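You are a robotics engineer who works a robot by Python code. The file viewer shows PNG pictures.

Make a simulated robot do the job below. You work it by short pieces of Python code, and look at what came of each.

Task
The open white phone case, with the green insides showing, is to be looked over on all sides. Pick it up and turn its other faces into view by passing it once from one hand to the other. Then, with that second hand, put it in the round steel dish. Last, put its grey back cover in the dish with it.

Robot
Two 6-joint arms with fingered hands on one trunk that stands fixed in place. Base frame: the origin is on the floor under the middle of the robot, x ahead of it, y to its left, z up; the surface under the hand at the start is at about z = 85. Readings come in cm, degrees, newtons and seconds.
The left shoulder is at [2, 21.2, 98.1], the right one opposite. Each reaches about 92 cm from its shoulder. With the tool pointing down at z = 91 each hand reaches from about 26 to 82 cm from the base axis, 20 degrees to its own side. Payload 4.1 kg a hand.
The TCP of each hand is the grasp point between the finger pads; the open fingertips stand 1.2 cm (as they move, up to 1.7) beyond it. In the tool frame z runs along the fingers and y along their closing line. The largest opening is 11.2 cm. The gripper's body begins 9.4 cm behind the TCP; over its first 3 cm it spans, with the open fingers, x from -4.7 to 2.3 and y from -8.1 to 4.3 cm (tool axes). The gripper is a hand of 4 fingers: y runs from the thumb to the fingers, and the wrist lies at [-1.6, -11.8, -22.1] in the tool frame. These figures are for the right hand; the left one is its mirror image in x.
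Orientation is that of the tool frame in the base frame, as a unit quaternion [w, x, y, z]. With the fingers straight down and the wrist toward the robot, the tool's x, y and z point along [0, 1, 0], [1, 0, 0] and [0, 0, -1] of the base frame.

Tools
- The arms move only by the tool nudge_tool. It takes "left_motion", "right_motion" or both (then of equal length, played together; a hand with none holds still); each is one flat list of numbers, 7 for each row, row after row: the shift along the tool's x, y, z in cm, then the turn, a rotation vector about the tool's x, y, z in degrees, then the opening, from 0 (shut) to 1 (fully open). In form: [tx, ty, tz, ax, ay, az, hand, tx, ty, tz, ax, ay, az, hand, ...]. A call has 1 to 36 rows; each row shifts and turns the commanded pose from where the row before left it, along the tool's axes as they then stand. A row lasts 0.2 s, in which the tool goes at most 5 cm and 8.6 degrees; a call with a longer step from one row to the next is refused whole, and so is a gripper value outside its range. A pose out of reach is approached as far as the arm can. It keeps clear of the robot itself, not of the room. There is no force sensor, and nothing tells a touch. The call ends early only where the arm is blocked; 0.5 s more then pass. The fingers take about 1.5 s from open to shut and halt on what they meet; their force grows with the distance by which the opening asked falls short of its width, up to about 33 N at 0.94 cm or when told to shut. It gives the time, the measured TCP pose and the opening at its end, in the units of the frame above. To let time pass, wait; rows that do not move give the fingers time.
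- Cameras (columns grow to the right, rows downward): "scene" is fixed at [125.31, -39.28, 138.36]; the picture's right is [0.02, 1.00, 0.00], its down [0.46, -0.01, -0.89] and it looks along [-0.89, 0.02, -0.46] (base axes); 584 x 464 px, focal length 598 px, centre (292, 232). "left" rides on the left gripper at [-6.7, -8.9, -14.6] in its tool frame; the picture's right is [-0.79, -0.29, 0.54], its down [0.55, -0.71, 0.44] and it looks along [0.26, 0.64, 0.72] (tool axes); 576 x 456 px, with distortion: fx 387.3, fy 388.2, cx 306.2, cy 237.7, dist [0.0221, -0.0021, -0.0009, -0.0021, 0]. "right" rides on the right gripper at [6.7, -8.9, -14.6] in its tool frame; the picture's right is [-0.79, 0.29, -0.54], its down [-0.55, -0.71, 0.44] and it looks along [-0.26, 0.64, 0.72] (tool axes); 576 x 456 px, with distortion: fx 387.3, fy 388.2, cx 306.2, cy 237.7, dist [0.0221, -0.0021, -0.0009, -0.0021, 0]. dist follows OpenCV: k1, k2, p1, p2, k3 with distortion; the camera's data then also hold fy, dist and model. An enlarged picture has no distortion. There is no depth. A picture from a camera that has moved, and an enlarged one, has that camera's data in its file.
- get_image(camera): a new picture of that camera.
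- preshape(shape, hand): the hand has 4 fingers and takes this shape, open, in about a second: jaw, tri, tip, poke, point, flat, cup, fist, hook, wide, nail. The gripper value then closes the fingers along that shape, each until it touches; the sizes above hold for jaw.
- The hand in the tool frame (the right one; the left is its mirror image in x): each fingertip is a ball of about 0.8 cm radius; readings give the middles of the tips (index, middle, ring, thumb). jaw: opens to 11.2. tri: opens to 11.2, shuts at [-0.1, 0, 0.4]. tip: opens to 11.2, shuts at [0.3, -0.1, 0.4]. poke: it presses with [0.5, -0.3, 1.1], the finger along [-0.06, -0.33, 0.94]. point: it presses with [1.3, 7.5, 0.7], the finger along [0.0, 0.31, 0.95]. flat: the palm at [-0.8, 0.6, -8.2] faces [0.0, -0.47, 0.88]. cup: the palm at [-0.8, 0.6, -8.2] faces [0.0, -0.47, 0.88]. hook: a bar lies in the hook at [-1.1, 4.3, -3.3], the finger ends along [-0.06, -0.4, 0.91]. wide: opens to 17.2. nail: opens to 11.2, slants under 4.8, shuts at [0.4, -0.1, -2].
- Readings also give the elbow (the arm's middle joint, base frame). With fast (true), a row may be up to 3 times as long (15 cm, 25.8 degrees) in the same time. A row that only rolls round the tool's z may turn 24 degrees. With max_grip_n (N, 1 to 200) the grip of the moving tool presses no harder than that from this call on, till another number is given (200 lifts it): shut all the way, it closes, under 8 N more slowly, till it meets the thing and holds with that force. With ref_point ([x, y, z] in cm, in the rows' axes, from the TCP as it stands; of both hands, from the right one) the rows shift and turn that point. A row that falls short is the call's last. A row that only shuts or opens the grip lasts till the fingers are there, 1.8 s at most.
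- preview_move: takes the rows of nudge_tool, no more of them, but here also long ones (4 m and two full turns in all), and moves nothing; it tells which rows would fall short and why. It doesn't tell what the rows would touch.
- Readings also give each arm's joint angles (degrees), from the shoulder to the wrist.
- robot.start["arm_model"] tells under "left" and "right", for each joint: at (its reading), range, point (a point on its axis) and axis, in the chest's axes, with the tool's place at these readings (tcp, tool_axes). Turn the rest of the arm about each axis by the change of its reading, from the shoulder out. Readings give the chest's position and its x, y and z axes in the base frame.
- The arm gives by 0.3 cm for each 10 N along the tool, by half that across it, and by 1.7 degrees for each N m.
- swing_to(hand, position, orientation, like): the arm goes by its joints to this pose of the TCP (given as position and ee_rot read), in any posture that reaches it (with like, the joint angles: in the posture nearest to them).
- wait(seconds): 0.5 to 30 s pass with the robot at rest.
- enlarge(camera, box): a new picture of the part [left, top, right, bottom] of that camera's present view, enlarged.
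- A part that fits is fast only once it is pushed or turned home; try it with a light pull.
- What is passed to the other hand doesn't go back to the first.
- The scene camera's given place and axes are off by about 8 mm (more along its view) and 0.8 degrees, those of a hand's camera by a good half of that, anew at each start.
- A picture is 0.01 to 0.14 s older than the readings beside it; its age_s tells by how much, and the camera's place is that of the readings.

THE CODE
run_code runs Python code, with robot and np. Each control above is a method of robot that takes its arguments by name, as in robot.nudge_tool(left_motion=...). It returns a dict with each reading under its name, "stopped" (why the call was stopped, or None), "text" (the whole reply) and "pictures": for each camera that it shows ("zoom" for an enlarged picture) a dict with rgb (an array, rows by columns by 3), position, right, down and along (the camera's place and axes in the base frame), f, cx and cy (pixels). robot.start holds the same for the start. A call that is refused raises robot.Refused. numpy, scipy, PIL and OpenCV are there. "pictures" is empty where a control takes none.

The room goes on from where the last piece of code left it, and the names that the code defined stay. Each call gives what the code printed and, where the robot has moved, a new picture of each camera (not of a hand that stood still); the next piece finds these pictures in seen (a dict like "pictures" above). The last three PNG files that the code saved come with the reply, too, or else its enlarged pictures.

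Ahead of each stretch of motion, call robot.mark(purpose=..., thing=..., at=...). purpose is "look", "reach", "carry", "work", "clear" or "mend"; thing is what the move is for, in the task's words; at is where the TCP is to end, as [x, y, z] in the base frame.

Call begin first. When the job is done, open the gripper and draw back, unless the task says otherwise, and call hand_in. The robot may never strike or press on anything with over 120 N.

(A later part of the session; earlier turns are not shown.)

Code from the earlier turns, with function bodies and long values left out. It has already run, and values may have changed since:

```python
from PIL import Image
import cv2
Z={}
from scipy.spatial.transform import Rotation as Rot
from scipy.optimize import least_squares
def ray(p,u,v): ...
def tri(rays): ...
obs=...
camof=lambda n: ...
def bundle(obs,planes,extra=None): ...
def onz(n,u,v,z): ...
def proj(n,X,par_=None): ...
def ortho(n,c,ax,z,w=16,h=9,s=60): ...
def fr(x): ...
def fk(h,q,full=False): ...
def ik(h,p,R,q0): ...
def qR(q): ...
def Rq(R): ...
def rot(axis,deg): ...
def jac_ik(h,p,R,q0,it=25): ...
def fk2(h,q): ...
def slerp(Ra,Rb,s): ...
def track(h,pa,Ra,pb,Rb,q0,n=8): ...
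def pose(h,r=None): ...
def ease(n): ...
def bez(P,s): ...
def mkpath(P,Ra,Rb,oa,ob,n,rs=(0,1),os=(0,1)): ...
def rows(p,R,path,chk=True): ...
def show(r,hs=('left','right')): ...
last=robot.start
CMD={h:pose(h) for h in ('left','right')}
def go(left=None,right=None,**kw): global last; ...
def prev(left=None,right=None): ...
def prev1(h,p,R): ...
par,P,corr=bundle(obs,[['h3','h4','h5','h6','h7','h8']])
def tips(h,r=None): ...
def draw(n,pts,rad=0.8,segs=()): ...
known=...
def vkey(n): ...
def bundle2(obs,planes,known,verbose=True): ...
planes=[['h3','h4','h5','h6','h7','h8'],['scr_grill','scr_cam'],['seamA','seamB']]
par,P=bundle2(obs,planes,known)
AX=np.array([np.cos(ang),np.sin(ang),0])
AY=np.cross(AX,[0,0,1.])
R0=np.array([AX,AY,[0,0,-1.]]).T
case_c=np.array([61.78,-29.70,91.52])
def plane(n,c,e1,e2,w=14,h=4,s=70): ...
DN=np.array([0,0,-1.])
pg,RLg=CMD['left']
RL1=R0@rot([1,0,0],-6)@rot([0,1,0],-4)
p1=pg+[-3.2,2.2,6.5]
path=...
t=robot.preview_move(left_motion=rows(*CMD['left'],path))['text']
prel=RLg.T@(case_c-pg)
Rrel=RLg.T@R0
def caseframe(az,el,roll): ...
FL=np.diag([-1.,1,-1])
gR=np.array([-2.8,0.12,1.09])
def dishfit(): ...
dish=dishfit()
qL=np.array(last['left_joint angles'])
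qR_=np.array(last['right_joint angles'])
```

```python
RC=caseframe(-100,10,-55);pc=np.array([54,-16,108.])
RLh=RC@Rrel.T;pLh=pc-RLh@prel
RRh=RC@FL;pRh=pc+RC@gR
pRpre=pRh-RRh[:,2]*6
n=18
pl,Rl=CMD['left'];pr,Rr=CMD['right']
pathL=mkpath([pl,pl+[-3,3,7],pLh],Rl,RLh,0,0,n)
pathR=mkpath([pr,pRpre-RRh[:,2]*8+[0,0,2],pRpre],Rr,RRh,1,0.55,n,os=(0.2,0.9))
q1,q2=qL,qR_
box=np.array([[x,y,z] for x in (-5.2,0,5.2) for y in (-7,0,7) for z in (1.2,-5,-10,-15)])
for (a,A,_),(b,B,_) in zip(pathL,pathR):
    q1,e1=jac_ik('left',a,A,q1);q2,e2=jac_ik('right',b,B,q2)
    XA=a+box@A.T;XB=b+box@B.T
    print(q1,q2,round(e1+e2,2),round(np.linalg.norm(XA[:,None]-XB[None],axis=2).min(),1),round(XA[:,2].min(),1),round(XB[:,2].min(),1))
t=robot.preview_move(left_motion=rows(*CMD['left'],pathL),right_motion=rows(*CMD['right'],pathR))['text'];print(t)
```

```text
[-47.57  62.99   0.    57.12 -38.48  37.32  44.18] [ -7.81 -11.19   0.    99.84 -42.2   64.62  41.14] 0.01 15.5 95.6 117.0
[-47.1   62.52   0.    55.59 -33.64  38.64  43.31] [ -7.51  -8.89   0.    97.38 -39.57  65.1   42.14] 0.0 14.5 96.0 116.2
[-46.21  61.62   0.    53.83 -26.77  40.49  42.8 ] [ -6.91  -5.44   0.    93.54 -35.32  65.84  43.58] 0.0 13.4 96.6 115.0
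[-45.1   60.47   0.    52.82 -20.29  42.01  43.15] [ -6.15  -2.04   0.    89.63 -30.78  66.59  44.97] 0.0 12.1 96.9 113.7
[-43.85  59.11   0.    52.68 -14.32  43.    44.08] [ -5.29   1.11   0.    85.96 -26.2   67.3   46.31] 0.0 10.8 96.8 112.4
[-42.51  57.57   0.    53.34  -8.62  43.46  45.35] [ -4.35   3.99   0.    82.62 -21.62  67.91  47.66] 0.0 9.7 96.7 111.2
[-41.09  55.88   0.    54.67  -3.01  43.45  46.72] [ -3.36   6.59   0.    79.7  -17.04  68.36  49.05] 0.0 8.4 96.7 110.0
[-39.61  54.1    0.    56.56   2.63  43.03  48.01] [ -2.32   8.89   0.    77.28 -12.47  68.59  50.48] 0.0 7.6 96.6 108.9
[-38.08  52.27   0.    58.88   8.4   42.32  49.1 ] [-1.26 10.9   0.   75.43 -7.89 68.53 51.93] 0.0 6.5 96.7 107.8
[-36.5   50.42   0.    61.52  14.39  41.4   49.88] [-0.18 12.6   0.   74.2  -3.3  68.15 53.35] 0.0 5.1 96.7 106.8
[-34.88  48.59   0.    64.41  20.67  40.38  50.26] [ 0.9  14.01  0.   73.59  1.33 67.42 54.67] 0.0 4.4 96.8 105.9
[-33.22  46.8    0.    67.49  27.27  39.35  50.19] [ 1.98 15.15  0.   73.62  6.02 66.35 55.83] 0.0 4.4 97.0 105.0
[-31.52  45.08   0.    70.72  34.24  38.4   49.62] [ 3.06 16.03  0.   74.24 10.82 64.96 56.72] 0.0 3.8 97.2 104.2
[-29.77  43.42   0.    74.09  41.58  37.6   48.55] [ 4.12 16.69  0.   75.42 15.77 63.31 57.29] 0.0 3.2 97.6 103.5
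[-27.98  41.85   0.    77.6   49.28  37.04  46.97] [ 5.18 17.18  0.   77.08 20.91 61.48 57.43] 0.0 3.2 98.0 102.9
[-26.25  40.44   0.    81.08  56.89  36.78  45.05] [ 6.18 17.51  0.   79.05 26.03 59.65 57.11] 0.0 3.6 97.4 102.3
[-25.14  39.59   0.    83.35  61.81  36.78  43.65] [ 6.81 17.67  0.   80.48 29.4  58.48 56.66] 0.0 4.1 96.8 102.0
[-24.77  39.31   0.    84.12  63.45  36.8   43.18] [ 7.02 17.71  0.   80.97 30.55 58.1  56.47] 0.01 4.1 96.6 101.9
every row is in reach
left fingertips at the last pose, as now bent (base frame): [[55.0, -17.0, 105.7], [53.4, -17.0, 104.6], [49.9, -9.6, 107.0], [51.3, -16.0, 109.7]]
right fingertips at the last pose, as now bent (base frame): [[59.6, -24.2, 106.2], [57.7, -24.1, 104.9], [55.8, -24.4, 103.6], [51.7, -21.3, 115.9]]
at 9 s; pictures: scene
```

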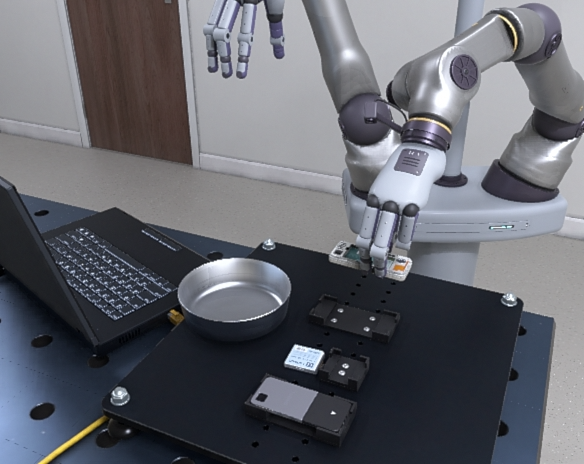

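```python
pathR=mkpath([pr,pr+[8,0,-4],pRpre-RRh[:,2]*12+[0,0,1],pRpre],Rr,RRh,1,0.55,n,os=(0.2,0.9))
camL=np.array([[-6.7,-8.9,-14.6],[1.6,-11.8,-22.1]]);camR=camL*[-1,1,1]
boxL=np.vstack([box,camL]);boxR=np.vstack([box,camR])
print([round(np.linalg.norm((a+boxL@A.T)[:,None]-(b+boxR@B.T)[None],axis=2).min(),1) for (a,A,_),(b,B,_) in zip(pathL,pathR)])
print([round(np.linalg.norm((a+camL@A.T)[:,None]-(b+boxR@B.T)[None],axis=2).min(),1) for (a,A,_),(b,B,_) in zip(pathL,pathR)])
t=robot.preview_move(left_motion=rows(*CMD['left'],pathL),right_motion=rows(*CMD['right'],pathR))['text'];print(t)
if 'every row is in reach' in t:
    robot.mark(purpose='reach',thing='open white phone case (handover to the right hand)',at=[float(x) for x in pRh])
    rr=robot.preshape(shape='tri',hand='right')
    robot.mark(purpose='carry',thing='open white phone case (turn it toward the right hand)',at=[float(x) for x in pLh])
    go(left=pathL,right=pathR)
    Z['l6']=robot.enlarge(camera='left',box=[200,170,520,430])['pictures']['zoom']
    Z['r6']=robot.enlarge(camera='right',box=[150,170,450,420])['pictures']['zoom']
    Z['s6']=robot.enlarge(camera='scene',box=[370,120,520,240])['pictures']['zoom']
```

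```text
[np.float64(14.1), np.float64(13.9), np.float64(13.9), np.float64(14.3), np.float64(14.5), np.float64(13.5), np.float64(12.6), np.float64(11.2), np.float64(10.0), np.float64(9.2), np.float64(8.4), np.float64(7.5), np.float64(6.6), np.float64(5.7), np.float64(5.0), np.float64(4.6), np.float64(4.4), np.float64(4.1)]
[np.float64(14.1), np.float64(13.9), np.float64(13.9), np.float64(14.3), np.float64(14.6), np.float64(14.7), np.float64(15.0), np.float64(15.4), np.float64(15.9), np.float64(16.4), np.float64(17.0), np.float64(17.6), np.float64(18.2), np.float64(18.8), np.float64(19.3), np.float64(19.8), np.float64(20.1), np.float64(20.1)]
every row is in reach
left fingertips at the last pose, as now bent (base frame): [[55.0, -17.0, 105.7], [53.4, -17.0, 104.6], [49.9, -9.6, 107.0], [51.3, -16.0, 109.7]]
right fingertips at the last pose, as now bent (base frame): [[59.6, -24.2, 106.2], [57.7, -24.2, 104.9], [55.7, -24.4, 103.6], [51.7, -21.3, 115.9]]
t 13.7 stopped None
left [52.98, -16.11, 107.37] [-0.185, -0.228, -0.617, 0.73] w 3.9 [[-0.83, 2.53, 0.35], [1.2, 2.64, 0.38], [2.82, -2.45, -6.32], [0.09, -2.97, 0.36]] [-24.9, 39.1, 0.0, 84.3, 63.3, 36.6, 43.4]
right [55.14, -23.12, 110.75] [-0.594, 0.748, 0.164, 0.247] w 6.16 [[0.92, 3.82, 0.53], [-1.08, 3.84, 0.34], [-2.67, -2.13, -4.5], [0.04, -3.88, 0.36]] [7.0, 17.4, 0.0, 81.5, 30.7, 57.7, 56.4]
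 err [-0.02  0.12  0.06] [ 0.12 -0.06 -0.02]
 err [-0.02 -0.09  0.03] [ 0.07  0.04 -0.22]
at 14 s; pictures: scene, right, left, 057_zoom.png, 058_zoom.png, 059_zoom.png
```

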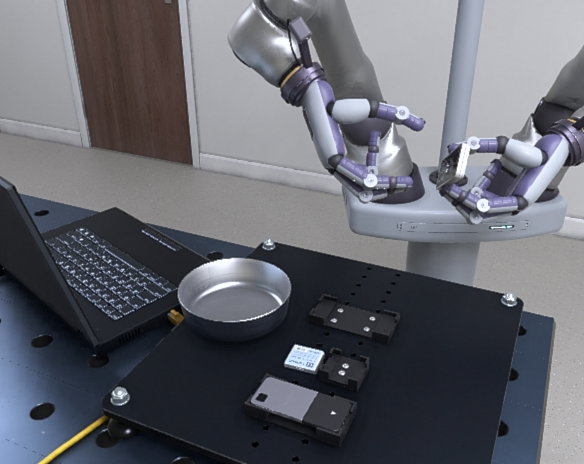

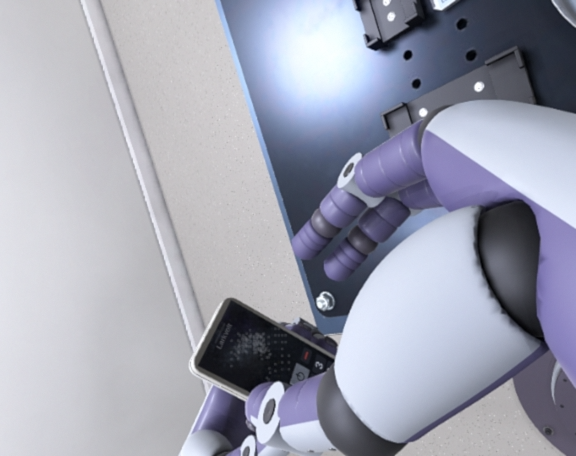

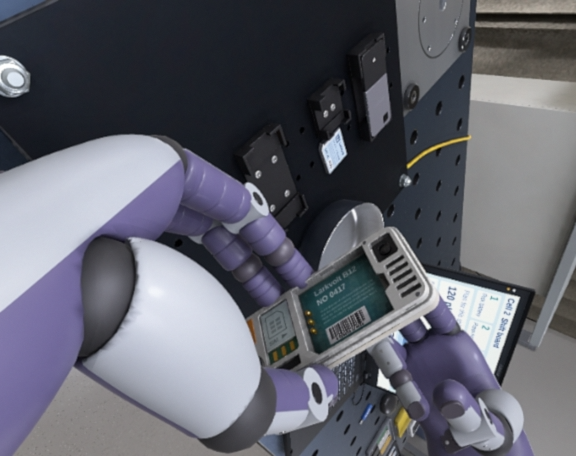

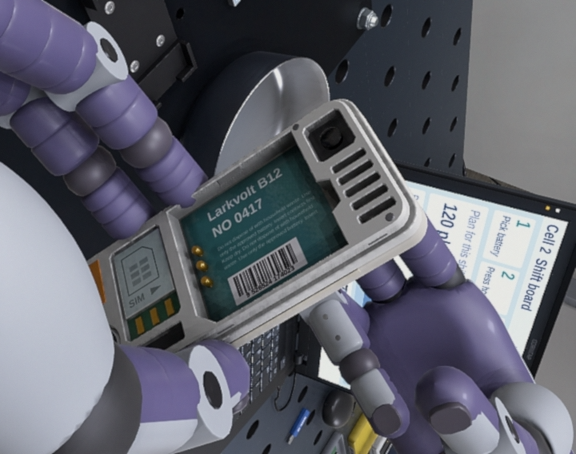

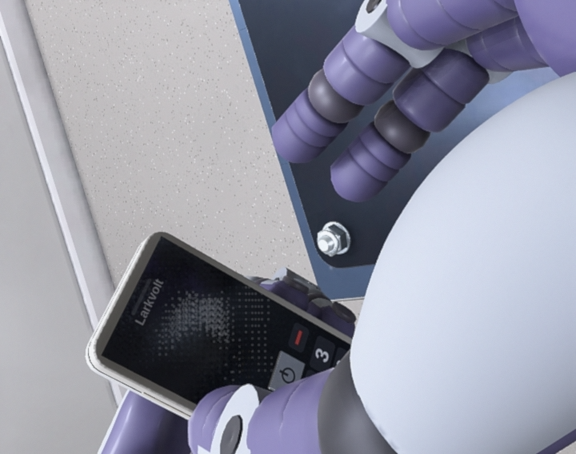

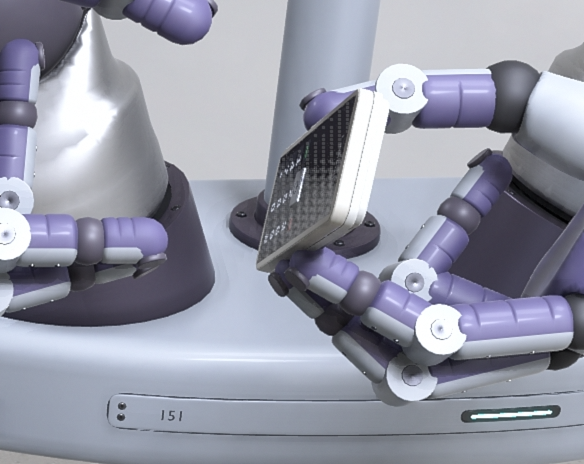

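```python
def boxsegs(pc,RC,L=5.1,W=2.2,c0=0.35,c1=1.1):
    V={(i,j,k):pc+RC@np.array([i*L,j*W,k]) for i in (-1,1) for j in (-1,1) for k in (c0,c1)}
    return [(V[a],V[b]) for a in V for b in V if a<b and sum(x!=y for x,y in zip(a,b))==1]
def case_now():
    p,R=CMD['left'];return p+R@prel,R@Rrel
pcn,RCn=case_now()
feat=[pcn+RCn@(R0.T@(P[k]-case_c)) for k in ('scr_grill','scr_cam','lens','pin1','pin3')]
ims=[]
for n in ('l6','r6','s6'):
    im=draw(n,list(tips('left'))+list(tips('right')),segs=boxsegs(pcn,RCn))
    for X in feat:
        uv=proj(n,X);cv2.circle(im,(int(uv[0]),int(uv[1])),2,(255,255,0),-1)
    ims.append(im[:454,:576])
Image.fromarray(np.hstack(ims)).save('t.png')
```

```text
at 14 s; pictures: t.png
```

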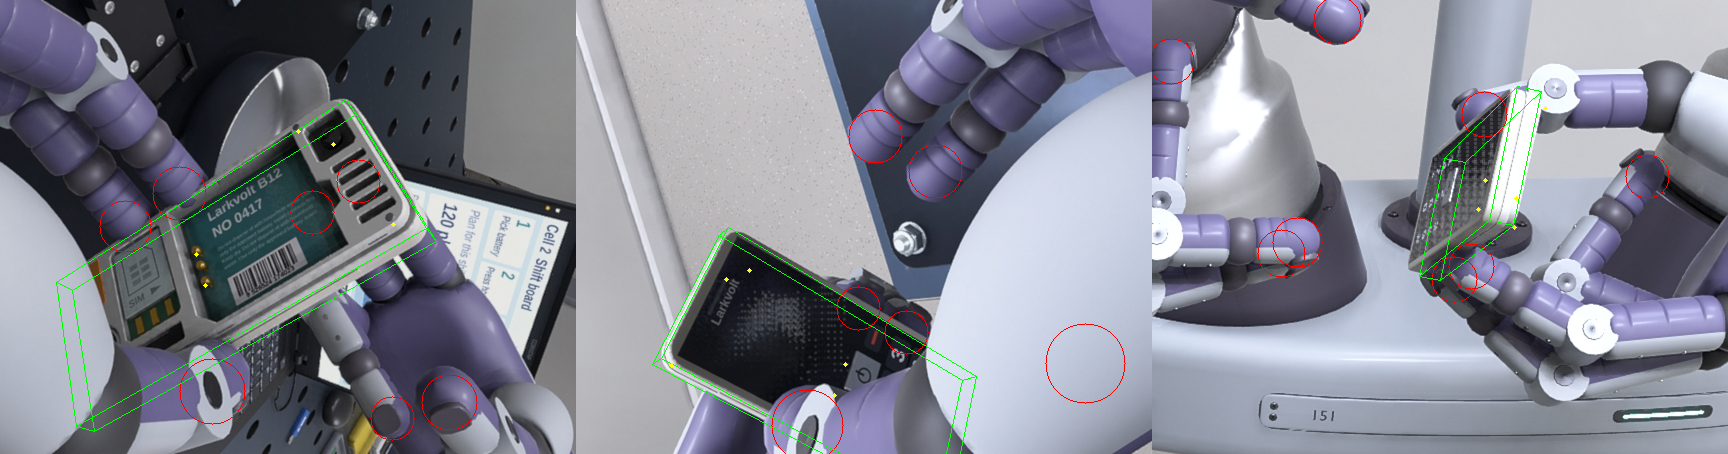

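```python
gR=np.array([-2.8,0.3,1.27])
pRh=pcn+RCn@gR;RRh=RCn@FL
p,R=CMD['right']
path=mkpath([p,pRh-RRh[:,2]*2.5,pRh],R,RRh,0.55,0.55,6)
robot.mark(purpose='reach',thing='open white phone case (take it from the left hand)',at=[float(x) for x in pRh])
go(right=path)
print((tips('right')-pcn)@RCn);print((tips('left')-pcn)@RCn)
Z['l7']=robot.enlarge(camera='left',box=[230,170,500,400])['pictures']['zoom']
Z['r7']=robot.enlarge(camera='right',box=[150,170,450,420])['pictures']['zoom']
Z['s7']=robot.enlarge(camera='scene',box=[395,115,515,215])['pictures']['zoom']
```

```text
t 15.3 stopped None
right [56.21, -17.37, 109.47] [-0.594, 0.748, 0.165, 0.247] w 6.15 [[0.92, 3.82, 0.53], [-1.08, 3.85, 0.37], [-2.67, -2.13, -4.5], [0.04, -3.88, 0.36]] [0.4, 18.6, 0.0, 86.0, 30.0, 49.6, 59.8]
 err [-0.04  0.06 -0.09] [ 0.05 -0.03 -0.14]
[[-3.63  4.16  0.68]
 [-1.63  4.19  0.84]
 [-0.03 -1.8   5.7 ]
 [-2.75 -3.54  0.84]]
[[ 0.36  2.54  0.34]
 [ 2.39  2.66  0.43]
 [ 4.23 -2.89 -5.84]
 [ 1.29 -2.94  0.77]]
at 15 s; pictures: scene, right, 062_zoom.png, 063_zoom.png, 064_zoom.png
```

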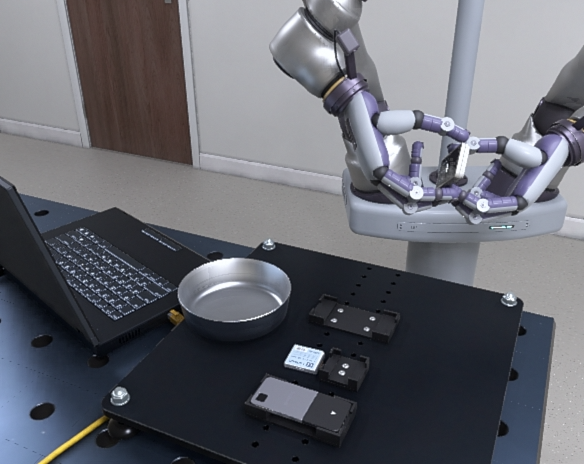

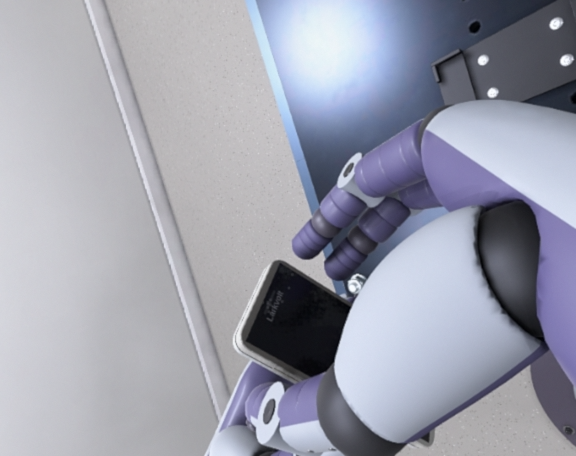

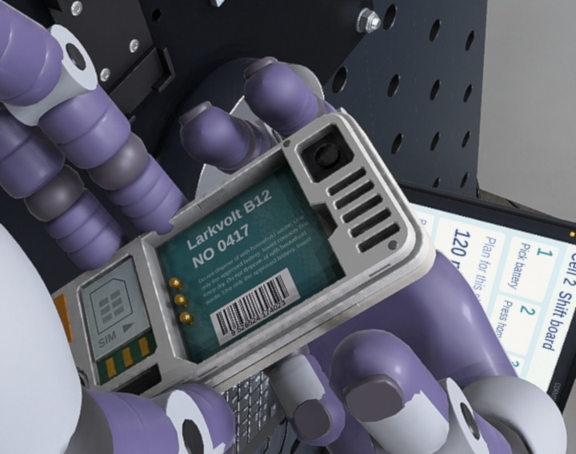

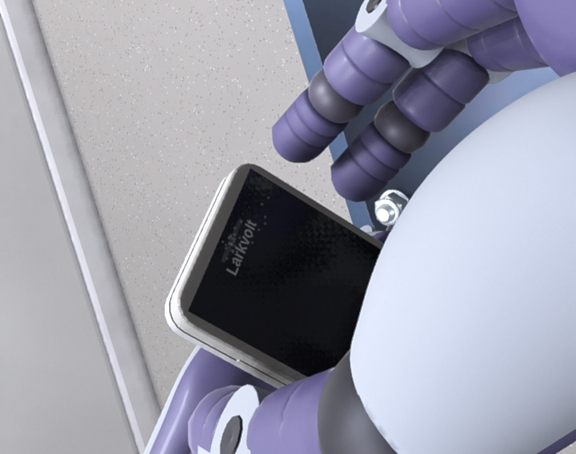

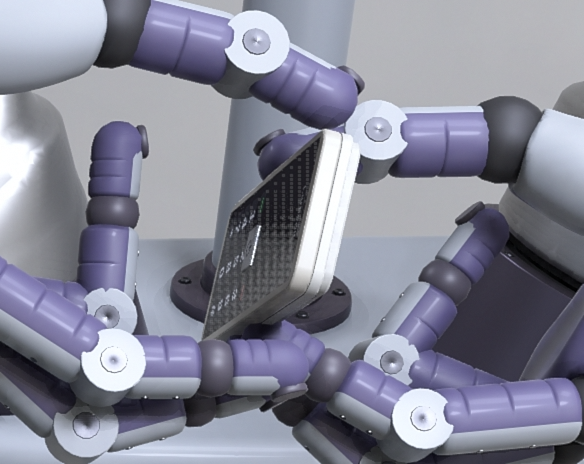

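```python
p,R=CMD['right']
ct=[p+R@np.array(v) for v in ([0.83,2.55,.35],[-1.2,2.62,.38],[0.05,-2.97,.35])]
print((np.array(ct)-pcn)@RCn)
ims=[]
for n in ('l7','r7','s7'):
    im=draw(n,ct,segs=boxsegs(pcn+RCn@np.array([0,.15,.2]),RCn));ims.append(im[:454,:576])
Image.fromarray(np.hstack(ims)).save('t.png')
```

```text
[[-3.63  2.85  0.92]
 [-1.6   2.92  0.89]
 [-2.85 -2.67  0.92]]
at 15 s; pictures: t.png
```

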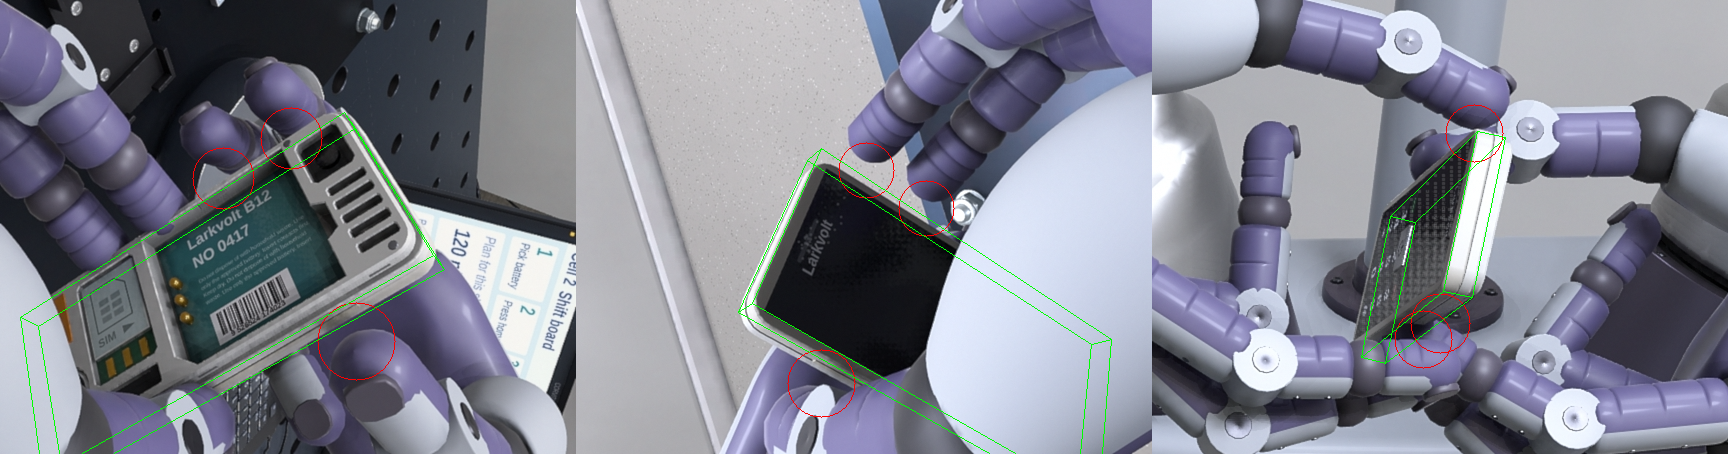

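```python
go(right=[(*CMD['right'],0.0)],max_grip_n=15)
show(last,['left'])
print((tips('right')-pcn)@RCn);print((tips('left')-pcn)@RCn)
Z['l8']=robot.enlarge(camera='left',box=[230,170,500,400])['pictures']['zoom']
Z['r8']=robot.enlarge(camera='right',box=[150,170,450,420])['pictures']['zoom']
Z['s8']=robot.enlarge(camera='scene',box=[395,115,515,215])['pictures']['zoom']
```

```text
t 17.0 stopped None
right [56.21, -17.38, 109.49] [-0.594, 0.748, 0.165, 0.247] w 3.72 [[0.84, 2.64, 0.53], [-1.08, 2.63, 0.41], [-2.66, -2.42, -5.41], [0.0, -3.04, 0.31]] [0.4, 18.6, 0.0, 86.0, 30.0, 49.5, 59.8]
 err [-0.04  0.05 -0.07] [ 0.05 -0.03 -0.14]
t 17.0 stopped None
left [52.98, -16.14, 107.33] [-0.185, -0.229, -0.617, 0.73] w 3.9 [[-0.83, 2.53, 0.35], [1.2, 2.64, 0.38], [2.82, -2.45, -6.32], [0.0, -2.72, 0.35]] [-24.9, 39.2, 0.0, 84.2, 63.2, 36.6, 43.5]
[[-3.56  2.96  0.69]
 [-1.64  2.95  0.81]
 [-0.05 -2.1   6.62]
 [-2.72 -2.72  0.91]]
[[ 0.37  2.57  0.34]
 [ 2.39  2.69  0.42]
 [ 4.24 -2.86 -5.84]
 [ 1.21 -2.67  0.74]]
at 17 s; pictures: scene, right, 067_zoom.png, 068_zoom.png, 069_zoom.png
```

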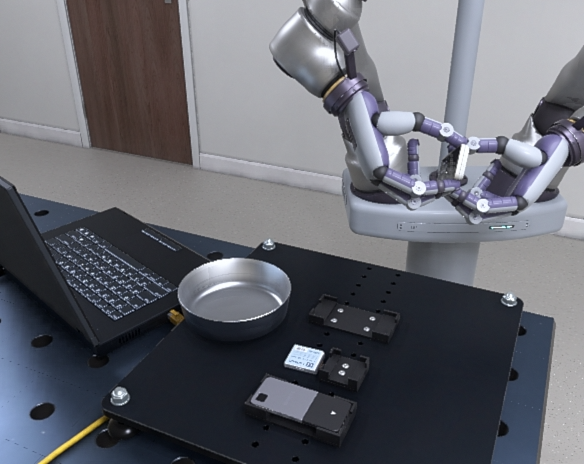

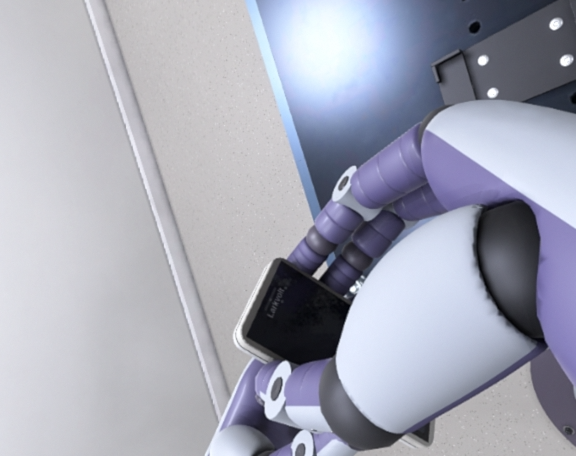

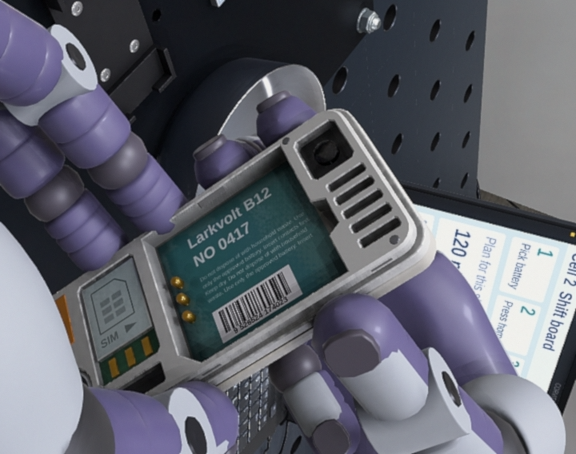

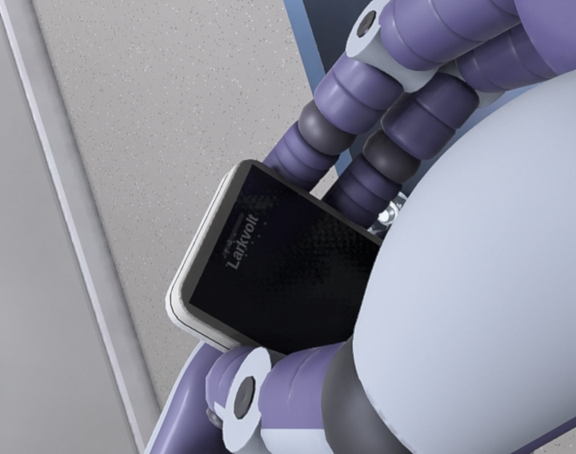

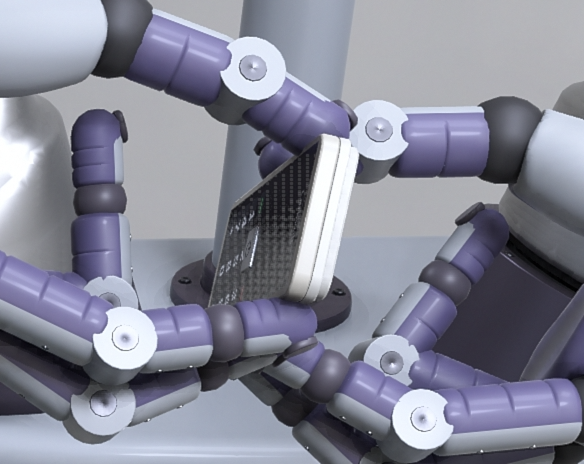

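```python
p,R=CMD['left']
pb=p-R[:,2]*11+[-1,0,3]
robot.mark(purpose='clear',thing='open white phone case (left hand lets go)',at=[float(x) for x in pb])
path=[(p,R,0.6)]+mkpath([p,p-R[:,2]*7,pb],R,R,0.6,1.0,7,os=(0.3,1))
go(left=path)
show(last,['right'])
Z['l9']=robot.enlarge(camera='left',box=[330,190,540,380])['pictures']['zoom']
Z['r9']=robot.enlarge(camera='right',box=[150,170,450,420])['pictures']['zoom']
Z['s9']=robot.enlarge(camera='scene',box=[330,90,490,220])['pictures']['zoom']
```

```text
t 20.3 stopped None
left [53.03, -5.23, 109.01] [-0.185, -0.228, -0.617, 0.73] w 10.67 [[-1.21, 6.21, 0.41], [1.11, 6.3, 0.53], [2.71, -2.22, -4.54], [0.04, -6.42, 0.25]] [-14.2, 31.3, 0.0, 88.1, 58.7, 46.5, 42.1]
 err [-0.12  0.16  0.2 ] [ 0.12 -0.06 -0.02]
t 20.3 stopped None
right [56.21, -17.38, 109.47] [-0.594, 0.748, 0.165, 0.247] w 3.73 [[0.84, 2.64, 0.53], [-1.08, 2.63, 0.41], [-2.64, -2.35, -6.31], [0.1, -3.0, 0.38]] [0.4, 18.6, 0.0, 86.0, 30.1, 49.5, 59.7]
at 20 s; pictures: scene, left, 072_zoom.png, 073_zoom.png, 074_zoom.png
```

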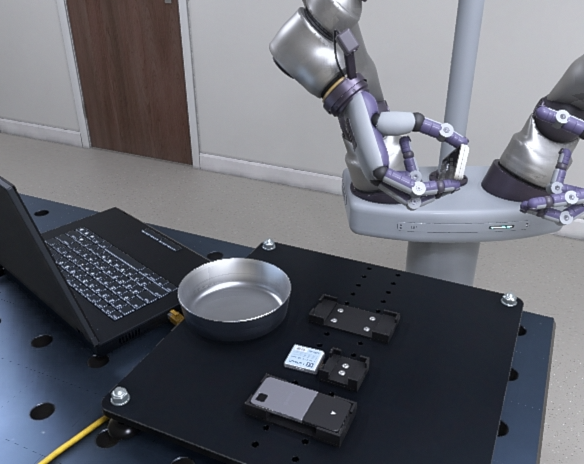

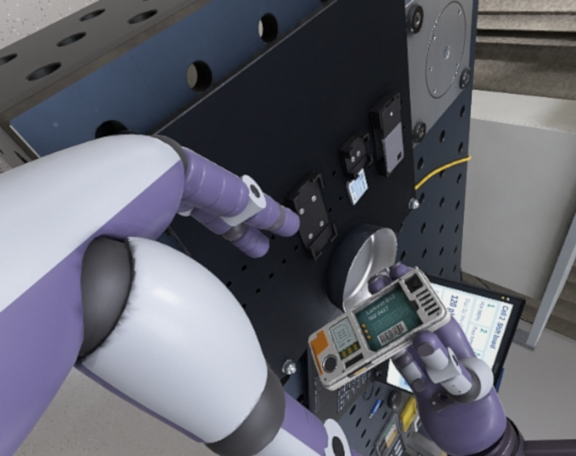

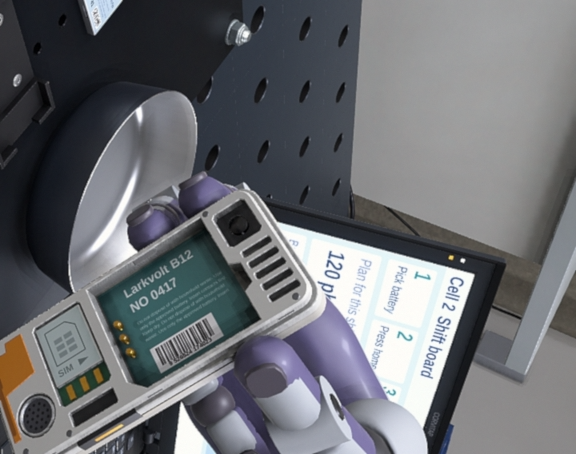

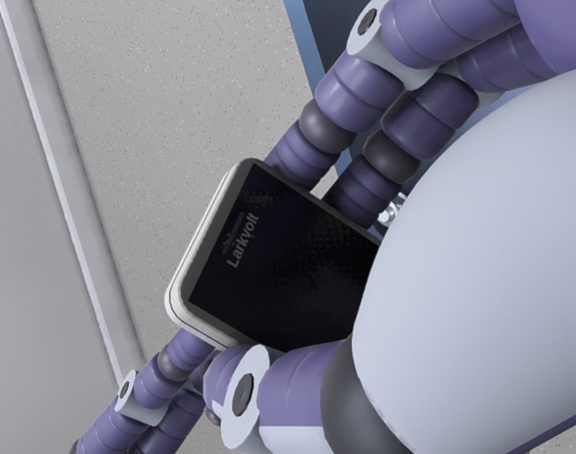

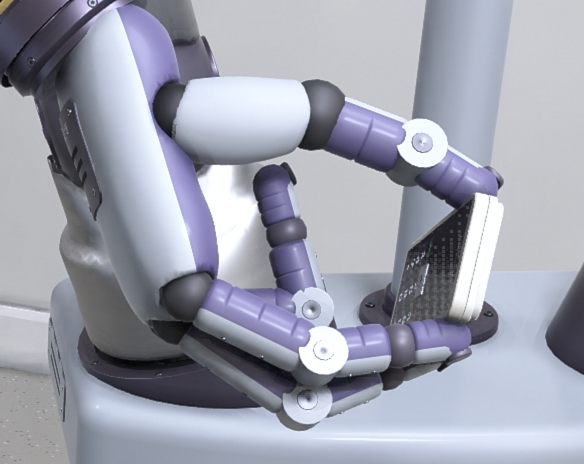

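```python
pR,RR=CMD['right']
loc={k:R0.T@(P[k]-case_c) for k in ('scr_grill','scr_cam','lens','pin1','pin3','spk')}
ob={'scr_grill':(295,296),'scr_cam':(204,214),'lens':(238,223),'pin1':(132,354),'pin3':(118,326),'spk':(37,415)}
pc0=pcn+RCn@np.array([0,.2,.2])
def f(x):
    RC_=RCn@Rot.from_rotvec(np.radians(x[3:])).as_matrix();pc_=pc0+RCn@x[:3]
    return np.r_[np.concatenate([(proj('l9',pc_+RC_@loc[k])-ob[k])/2 for k in ob]),x[:3]/[.2,.2,.1],x[3:]/2]
s=least_squares(f,np.zeros(6));print(s.x,s.fun)
RC_=RCn@Rot.from_rotvec(np.radians(s.x[3:])).as_matrix();pc_=pc0+RCn@s.x[:3]
prelR=RR.T@(pc_-pR);RrelR=RR.T@RC_;print(prelR,RrelR)
def intool(n,u,v,x):
    o,d=corr(n,u,v,par);o=RR.T@(o-pR);d=RR.T@d;return o+d*(x-o[0])/d[0]
for nm,n,u,v,x in [('idxPIP shut','s9',324,350,1.9),('idxDIP shut','s9',402,346,1.0),('thIP shut','s9',422,142,0.9),('thMCP shut','s9',322,115,0),
   ('idxPIP open','s7',113,359,1.9),('idxDIP open','s7',214,365,1.0),('thIP open','s7',255,41,.9),('thMCP open','s7',125,22,0),('midPIP','s9',308,405,-0.2)]:
    print(nm,intool(n,u,v,x))
Image.fromarray(np.hstack([draw(n,tips('right'),segs=boxsegs(pc_,RC_)+boxsegs(pc_,RC_,5.0,2.05,0,0.35))[:454,:576] for n in ('l9','r9','s9')])).save('t.png')
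```

```text
[ 0.13 -0.02 -0.04 -0.15 -0.97 -1.92] [ 0.07 -0.04  0.4   0.09 -0.41  1.09 -0.48 -0.81  0.1  -0.63  0.62  0.28  0.67 -0.09 -0.41 -0.08 -0.48 -0.96]
[-2.93 -0.12  1.11] [[-1.   -0.03  0.02]
 [-0.03  1.    0.  ]
 [-0.02  0.   -1.  ]]
idxPIP shut [ 1.9   4.16 -3.96]
idxDIP shut [ 1.    3.24 -1.24]
thIP shut [ 0.9  -4.04 -2.01]
thMCP shut [ 0.   -4.52 -5.5 ]
idxPIP open [ 1.9   4.75 -4.15]
idxDIP open [ 1.    4.13 -1.39]
thIP open [ 0.9  -4.8  -2.09]
thMCP open [ 0.   -4.85 -5.49]
midPIP [-0.2   5.75 -3.8 ]
at 20 s; pictures: t.png
```

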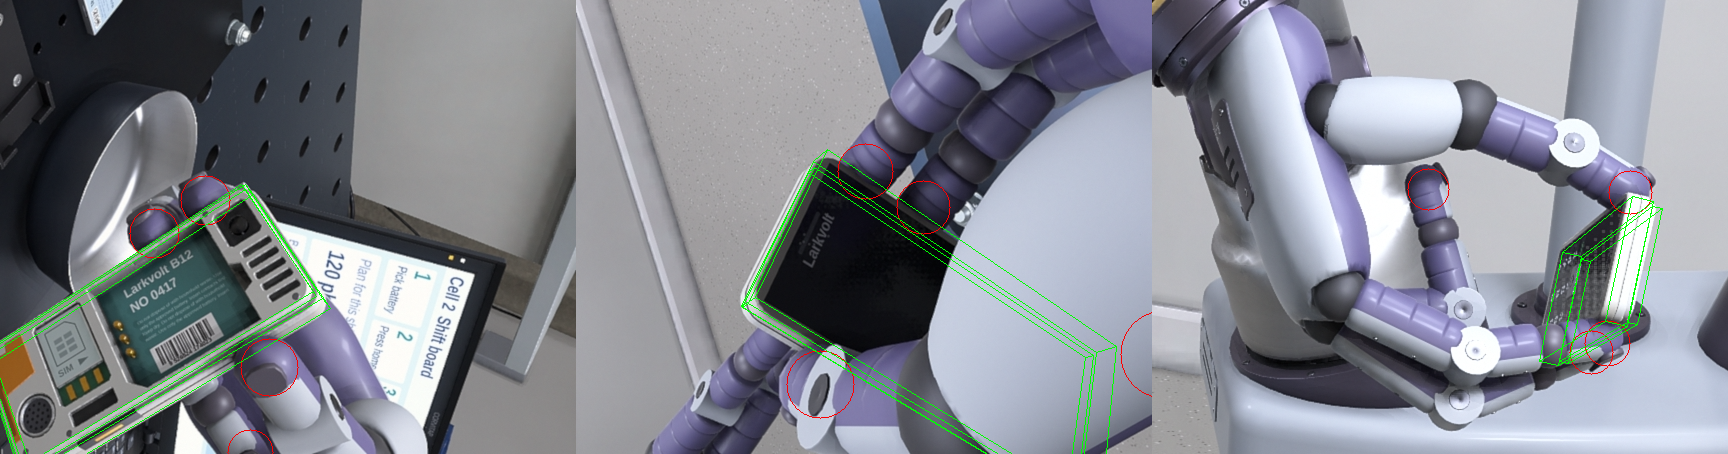

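```python
prelR=np.array([-2.9,-0.12,1.05])
RD=R0@rot([0,0,1],-1.5)@rot([0,1,0],2)
cd=np.array([dish[0],dish[1],0])-0.3*AX-0.25*AY
pD=cd-RD@prelR;pD[2]=91.05
pDpre=pD+[0,0,5.5]
p,R=CMD['right']
path=mkpath([p,p+[0,-10,3],pDpre+[0,1,7],pDpre],R,RD,0,0,16,rs=(0,0.9))
boxT=np.array([[x,y,z] for x in (-8,2.6) for y in (-6,7) for z in (1.3,-5,-14)])
print([round((a+boxT@A.T)[:,2].min(),1) for a,A,_ in path]);print(pD)
t=robot.preview_move(right_motion=rows(*CMD['right'],path+[(pDpre-[0,0,3],RD,0),(pD,RD,0)]))['text'];print(t)
if 'every row is in reach' in t:
    robot.mark(purpose='carry',thing='open white phone case (to the round steel dish)',at=[float(x) for x in pD])
    go(right=path)
    Z['r10f']=seen['right']
    Z['r10']=robot.enlarge(camera='right',box=[0,0,576,456])['pictures']['zoom']
    Z['s10']=robot.enlarge(camera='scene',box=[160,210,330,350])['pictures']['zoom']
```

```text
[np.float64(99.3), np.float64(99.6), np.float64(99.9), np.float64(100.1), np.float64(100.1), np.float64(99.9), np.float64(99.7), np.float64(99.4), np.float64(99.0), np.float64(98.6), np.float64(98.1), np.float64(97.7), np.float64(97.3), np.float64(96.2), np.float64(95.3), np.float64(95.0)]
[ 60.32 -43.21  91.05]
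every row is in reach
right fingertips at the last pose, as now bent (base frame): [[62.9, -43.6, 90.6], [62.1, -45.3, 90.6], [56.8, -44.9, 97.3], [57.5, -41.9, 90.7]]
t 23.9 stopped None
right [60.06, -43.09, 96.65] [-0.011, 0.84, 0.542, 0.014] w 3.84 [[0.81, 2.55, 0.44], [-1.08, 2.63, 0.41], [-2.64, -2.35, -6.31], [0.05, -3.03, 0.32]] [9.1, 24.7, 0.0, 94.8, -54.2, 28.5, 51.2]
 err [-0.26  0.12  0.1 ] [ 0.11  0.16 -0.23]
at 24 s; pictures: scene, right, 078_zoom.png, 079_zoom.png
```

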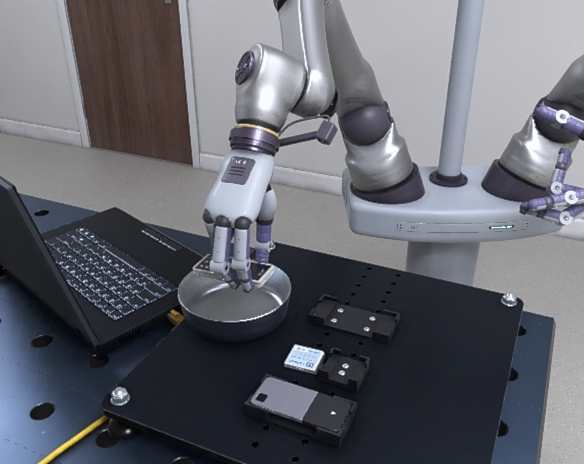

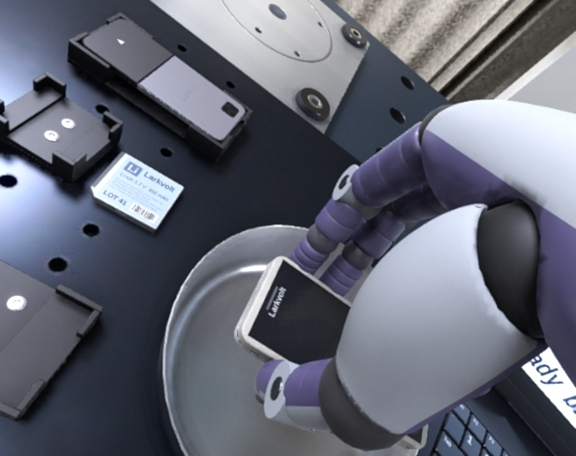

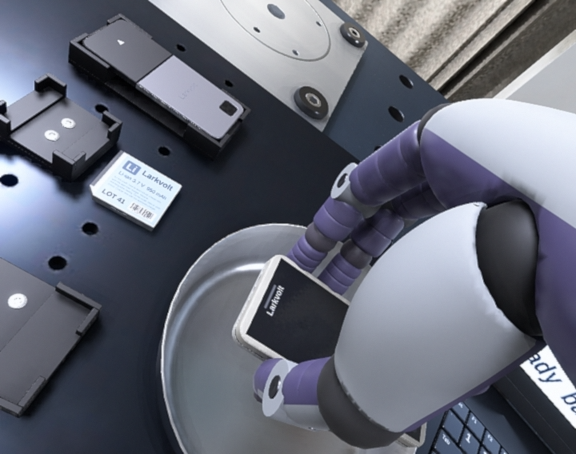

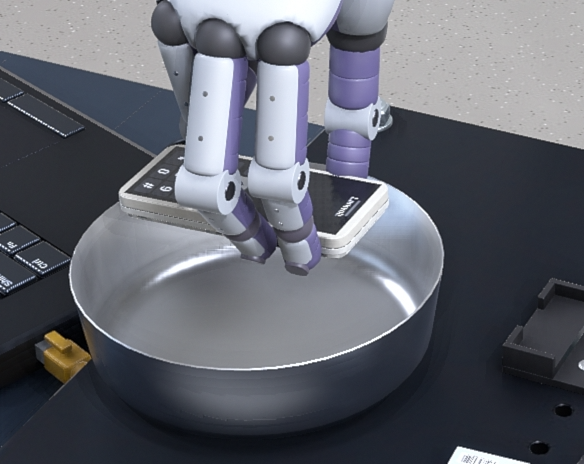

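```python
Z['r10c']=robot.enlarge(camera='right',box=[60,5,260,165])['pictures']['zoom']
Z['r10d']=robot.enlarge(camera='right',box=[0,90,200,280])['pictures']['zoom']
def circ(c,r_,z,n=60):
    a=np.linspace(0,2*np.pi,n+1);X=np.c_[c[0]+r_*np.cos(a),c[1]+r_*np.sin(a),np.full(n+1,z)]
    return list(zip(X[:-1],X[1:]))[::2]
p,R=CMD['right']
sg=circ(dish,dish[3],dish[2])+circ(dish,6.0,89.7)+boxsegs(p+R@prelR,R@FL)
Image.fromarray(np.hstack([draw(n,tips('right'),segs=sg)[:454,:576] for n in ('r10','s10')])).save('t.png')
Image.fromarray(Z['r10c']['rgb']).save('a.png');Image.fromarray(Z['r10d']['rgb']).save('b.png')
```

```text
at 24 s; pictures: t.png, a.png, b.png
```

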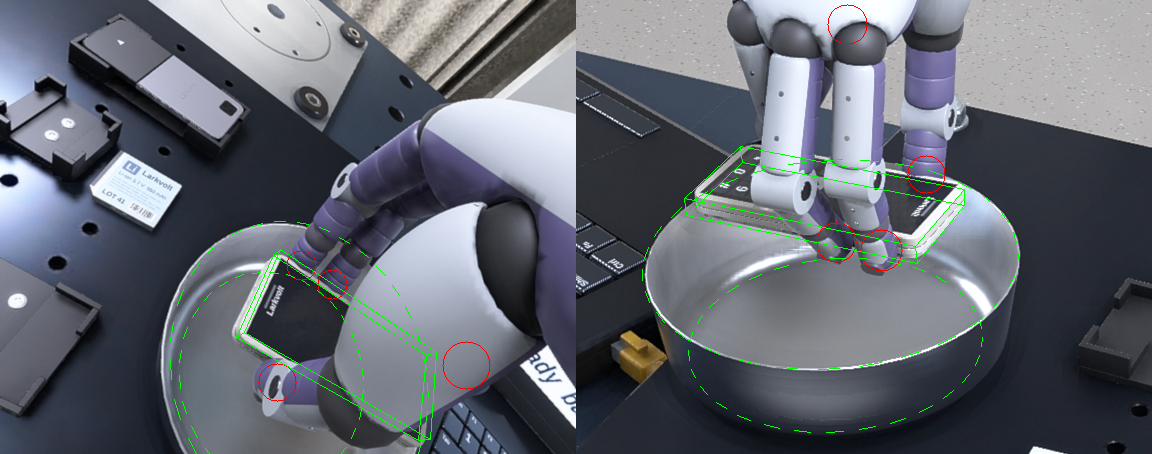

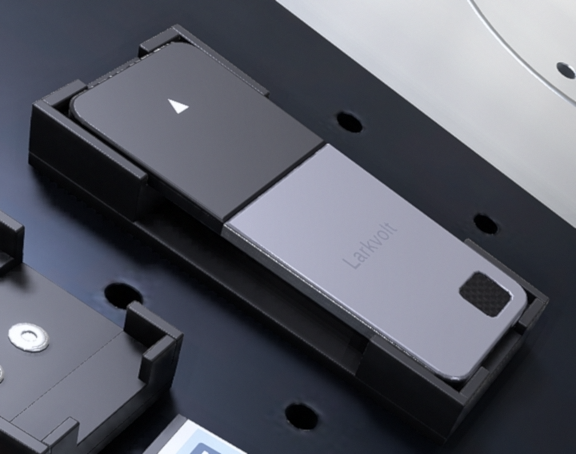

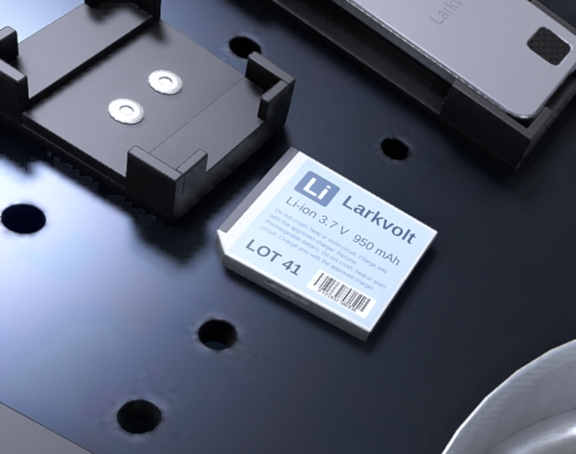

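```python
path=[(pD+[0,0,dz],RD,0) for dz in (5.0,3.9,2.6,1.5,0.7,0.25,0.05,0.0)]
robot.mark(purpose='carry',thing='open white phone case (into the round steel dish)',at=[float(x) for x in pD])
go(right=path)
Z['r11']=robot.enlarge(camera='right',box=[120,170,480,456])['pictures']['zoom']
Z['s11']=robot.enlarge(camera='scene',box=[170,240,305,350])['pictures']['zoom']
```

```text
t 25.7 stopped None
right [60.31, -43.2, 91.24] [-0.01, 0.84, 0.542, 0.015] w 3.84 [[0.81, 2.55, 0.44], [-1.08, 2.63, 0.41], [-2.64, -2.35, -6.31], [0.05, -3.03, 0.32]] [13.4, 27.6, 0.0, 101.9, -73.0, 20.8, 69.0]
 err [-0.01  0.01  0.19] [ 0.07  0.   -0.24]
at 26 s; pictures: scene, right, 084_zoom.png, 085_zoom.png
```

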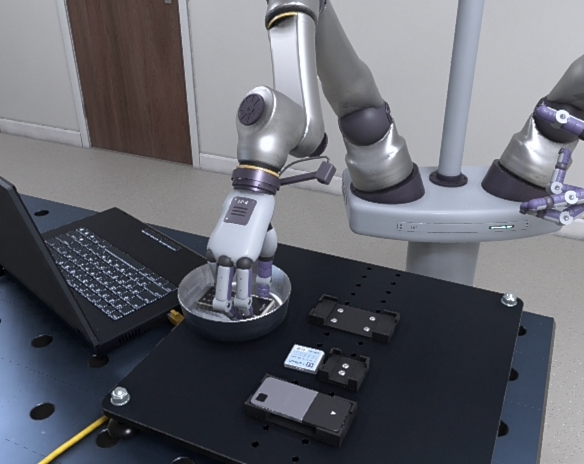

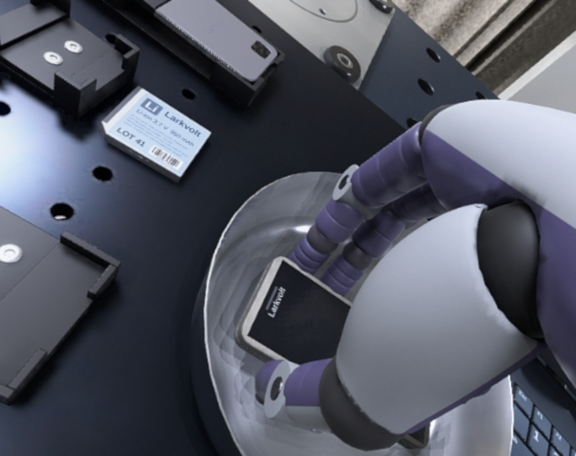

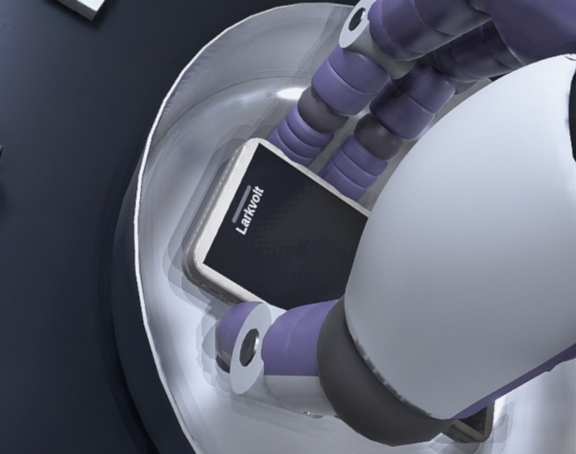

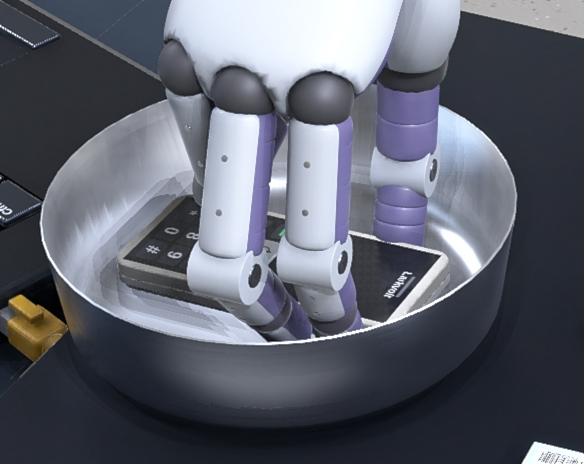

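```python
add={'tri':('r10c',179,107),'win':('r10c',485,294),'seamA':('r10c',226,222),'seamB':('r10c',327,144),'h3':('r10c',301,416),'h4':('r10c',123,295),
'ns1':('r10d',125,110),'ns2':('r10d',165,82),'h5':('r10d',217,334),'h6':('r10d',139,416),'h8':('r10d',23,218)}
for k,v in add.items(): obs[k]=obs[k]+[v]
par,P=bundle2(obs,planes,known)
zc=(P['tri'][2]+P['win'][2])/2
Image.fromarray(np.vstack([ortho(n,[78.2,-37.3],AX,zc,h=7) for n in ('s_cover','r10c')])).save('o1.png')
c=np.array([78.2,-37.3,91.0])
Image.fromarray(np.vstack([plane('s_cover',c+2.25*AY,AX,DN),plane('r10c',c-2.25*AY,AX,DN),plane('l2b',c-2.25*AY,AX,DN)])).save('o2.png')
print(zc)
```

```text
scr_grill [ 58.08 -32.93  91.49] [0.07 0.06 0.08] [0.04 0.02 0.01 0.  ]
scr_cam [ 61.87 -33.7   91.49] [0.08 0.06 0.08] [0.04 0.01 0.01]
lens [ 60.91 -33.94  91.23] [0.07 0.06 0.08] [0.01 0.02 0.01 0.  ]
spk [ 62.65 -25.8   91.37] [0.08 0.06 0.08] [0.04 0.06 0.01]
pin1 [ 61.47 -29.01  91.07] [0.08 0.06 0.08] [0.02 0.03 0.02 0.  ]
pin3 [ 62.41 -29.45  91.03] [0.08 0.06 0.08] [0.02 0.02 0.01 0.  ]
tri [ 79.69 -33.91  91.33] [0.09 0.07 0.08] [0.02 0.01 0.03 0.03]
win [ 77.24 -41.48  91.31] [0.09 0.07 0.08] [0.01 0.02 0.02 0.02 0.  ]
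ns1 [ 71.25 -31.73  90.42] [0.08 0.06 0.08] [0.05 0.01 0.02 0.02]
ns2 [ 72.44 -32.29  90.38] [0.08 0.06 0.08] [0.03 0.02 0.   0.01 0.02]
seamA [ 76.54 -35.34  91.24] [0.09 0.07 0.08] [0.01 0.02 0.04 0.03 0.04]
seamB [ 80.58 -37.24  91.24] [0.09 0.07 0.08] [0.02 0.02 0.03 0.02 0.02]
h3 [ 73.13 -37.75  89.55] [0.08 0.06 0.07] [0.02 0.02 0.01 0.02 0.01]
h4 [ 75.09 -33.67  89.56] [0.09 0.07 0.08] [0.01 0.02 0.04 0.04 0.  ]
h5 [ 66.39 -34.51  89.56] [0.07 0.06 0.07] [0.   0.02 0.01 0.01 0.01 0.02 0.01]
h6 [ 64.15 -33.45  89.56] [0.07 0.06 0.07] [0.01 0.02 0.   0.01]
h7 [ 66.1  -29.37  89.56] [0.08 0.06 0.07] [0.01 0.01 0.  ]
h8 [ 68.34 -30.43  89.56] [0.08 0.06 0.07] [0.02 0.01 0.03 0.02 0.01 0.02]
[[ 0.28  0.54 -0.32 -0.91 -0.12  0.07]
 [ 0.34 -0.56 -0.16 -0.23  0.51  0.12]
 [ 0.06  0.13  1.11 -0.23 -0.07  0.14]
 [ 0.02  0.    0.01 -0.02  0.06  0.02]
 [-0.02  0.   -0.   -0.06 -0.04 -0.01]
 [-0.    0.02 -0.02 -0.06 -0.   -0.01]
 [ 0.07 -0.02  0.01  0.06  0.11  0.03]]
[0.04 0.12 0.01 0.08 0.12 0.06 0.07 0.03 0.06 0.08 0.04 0.08]
91.32126592586067
at 26 s; pictures: o1.png, o2.png
```

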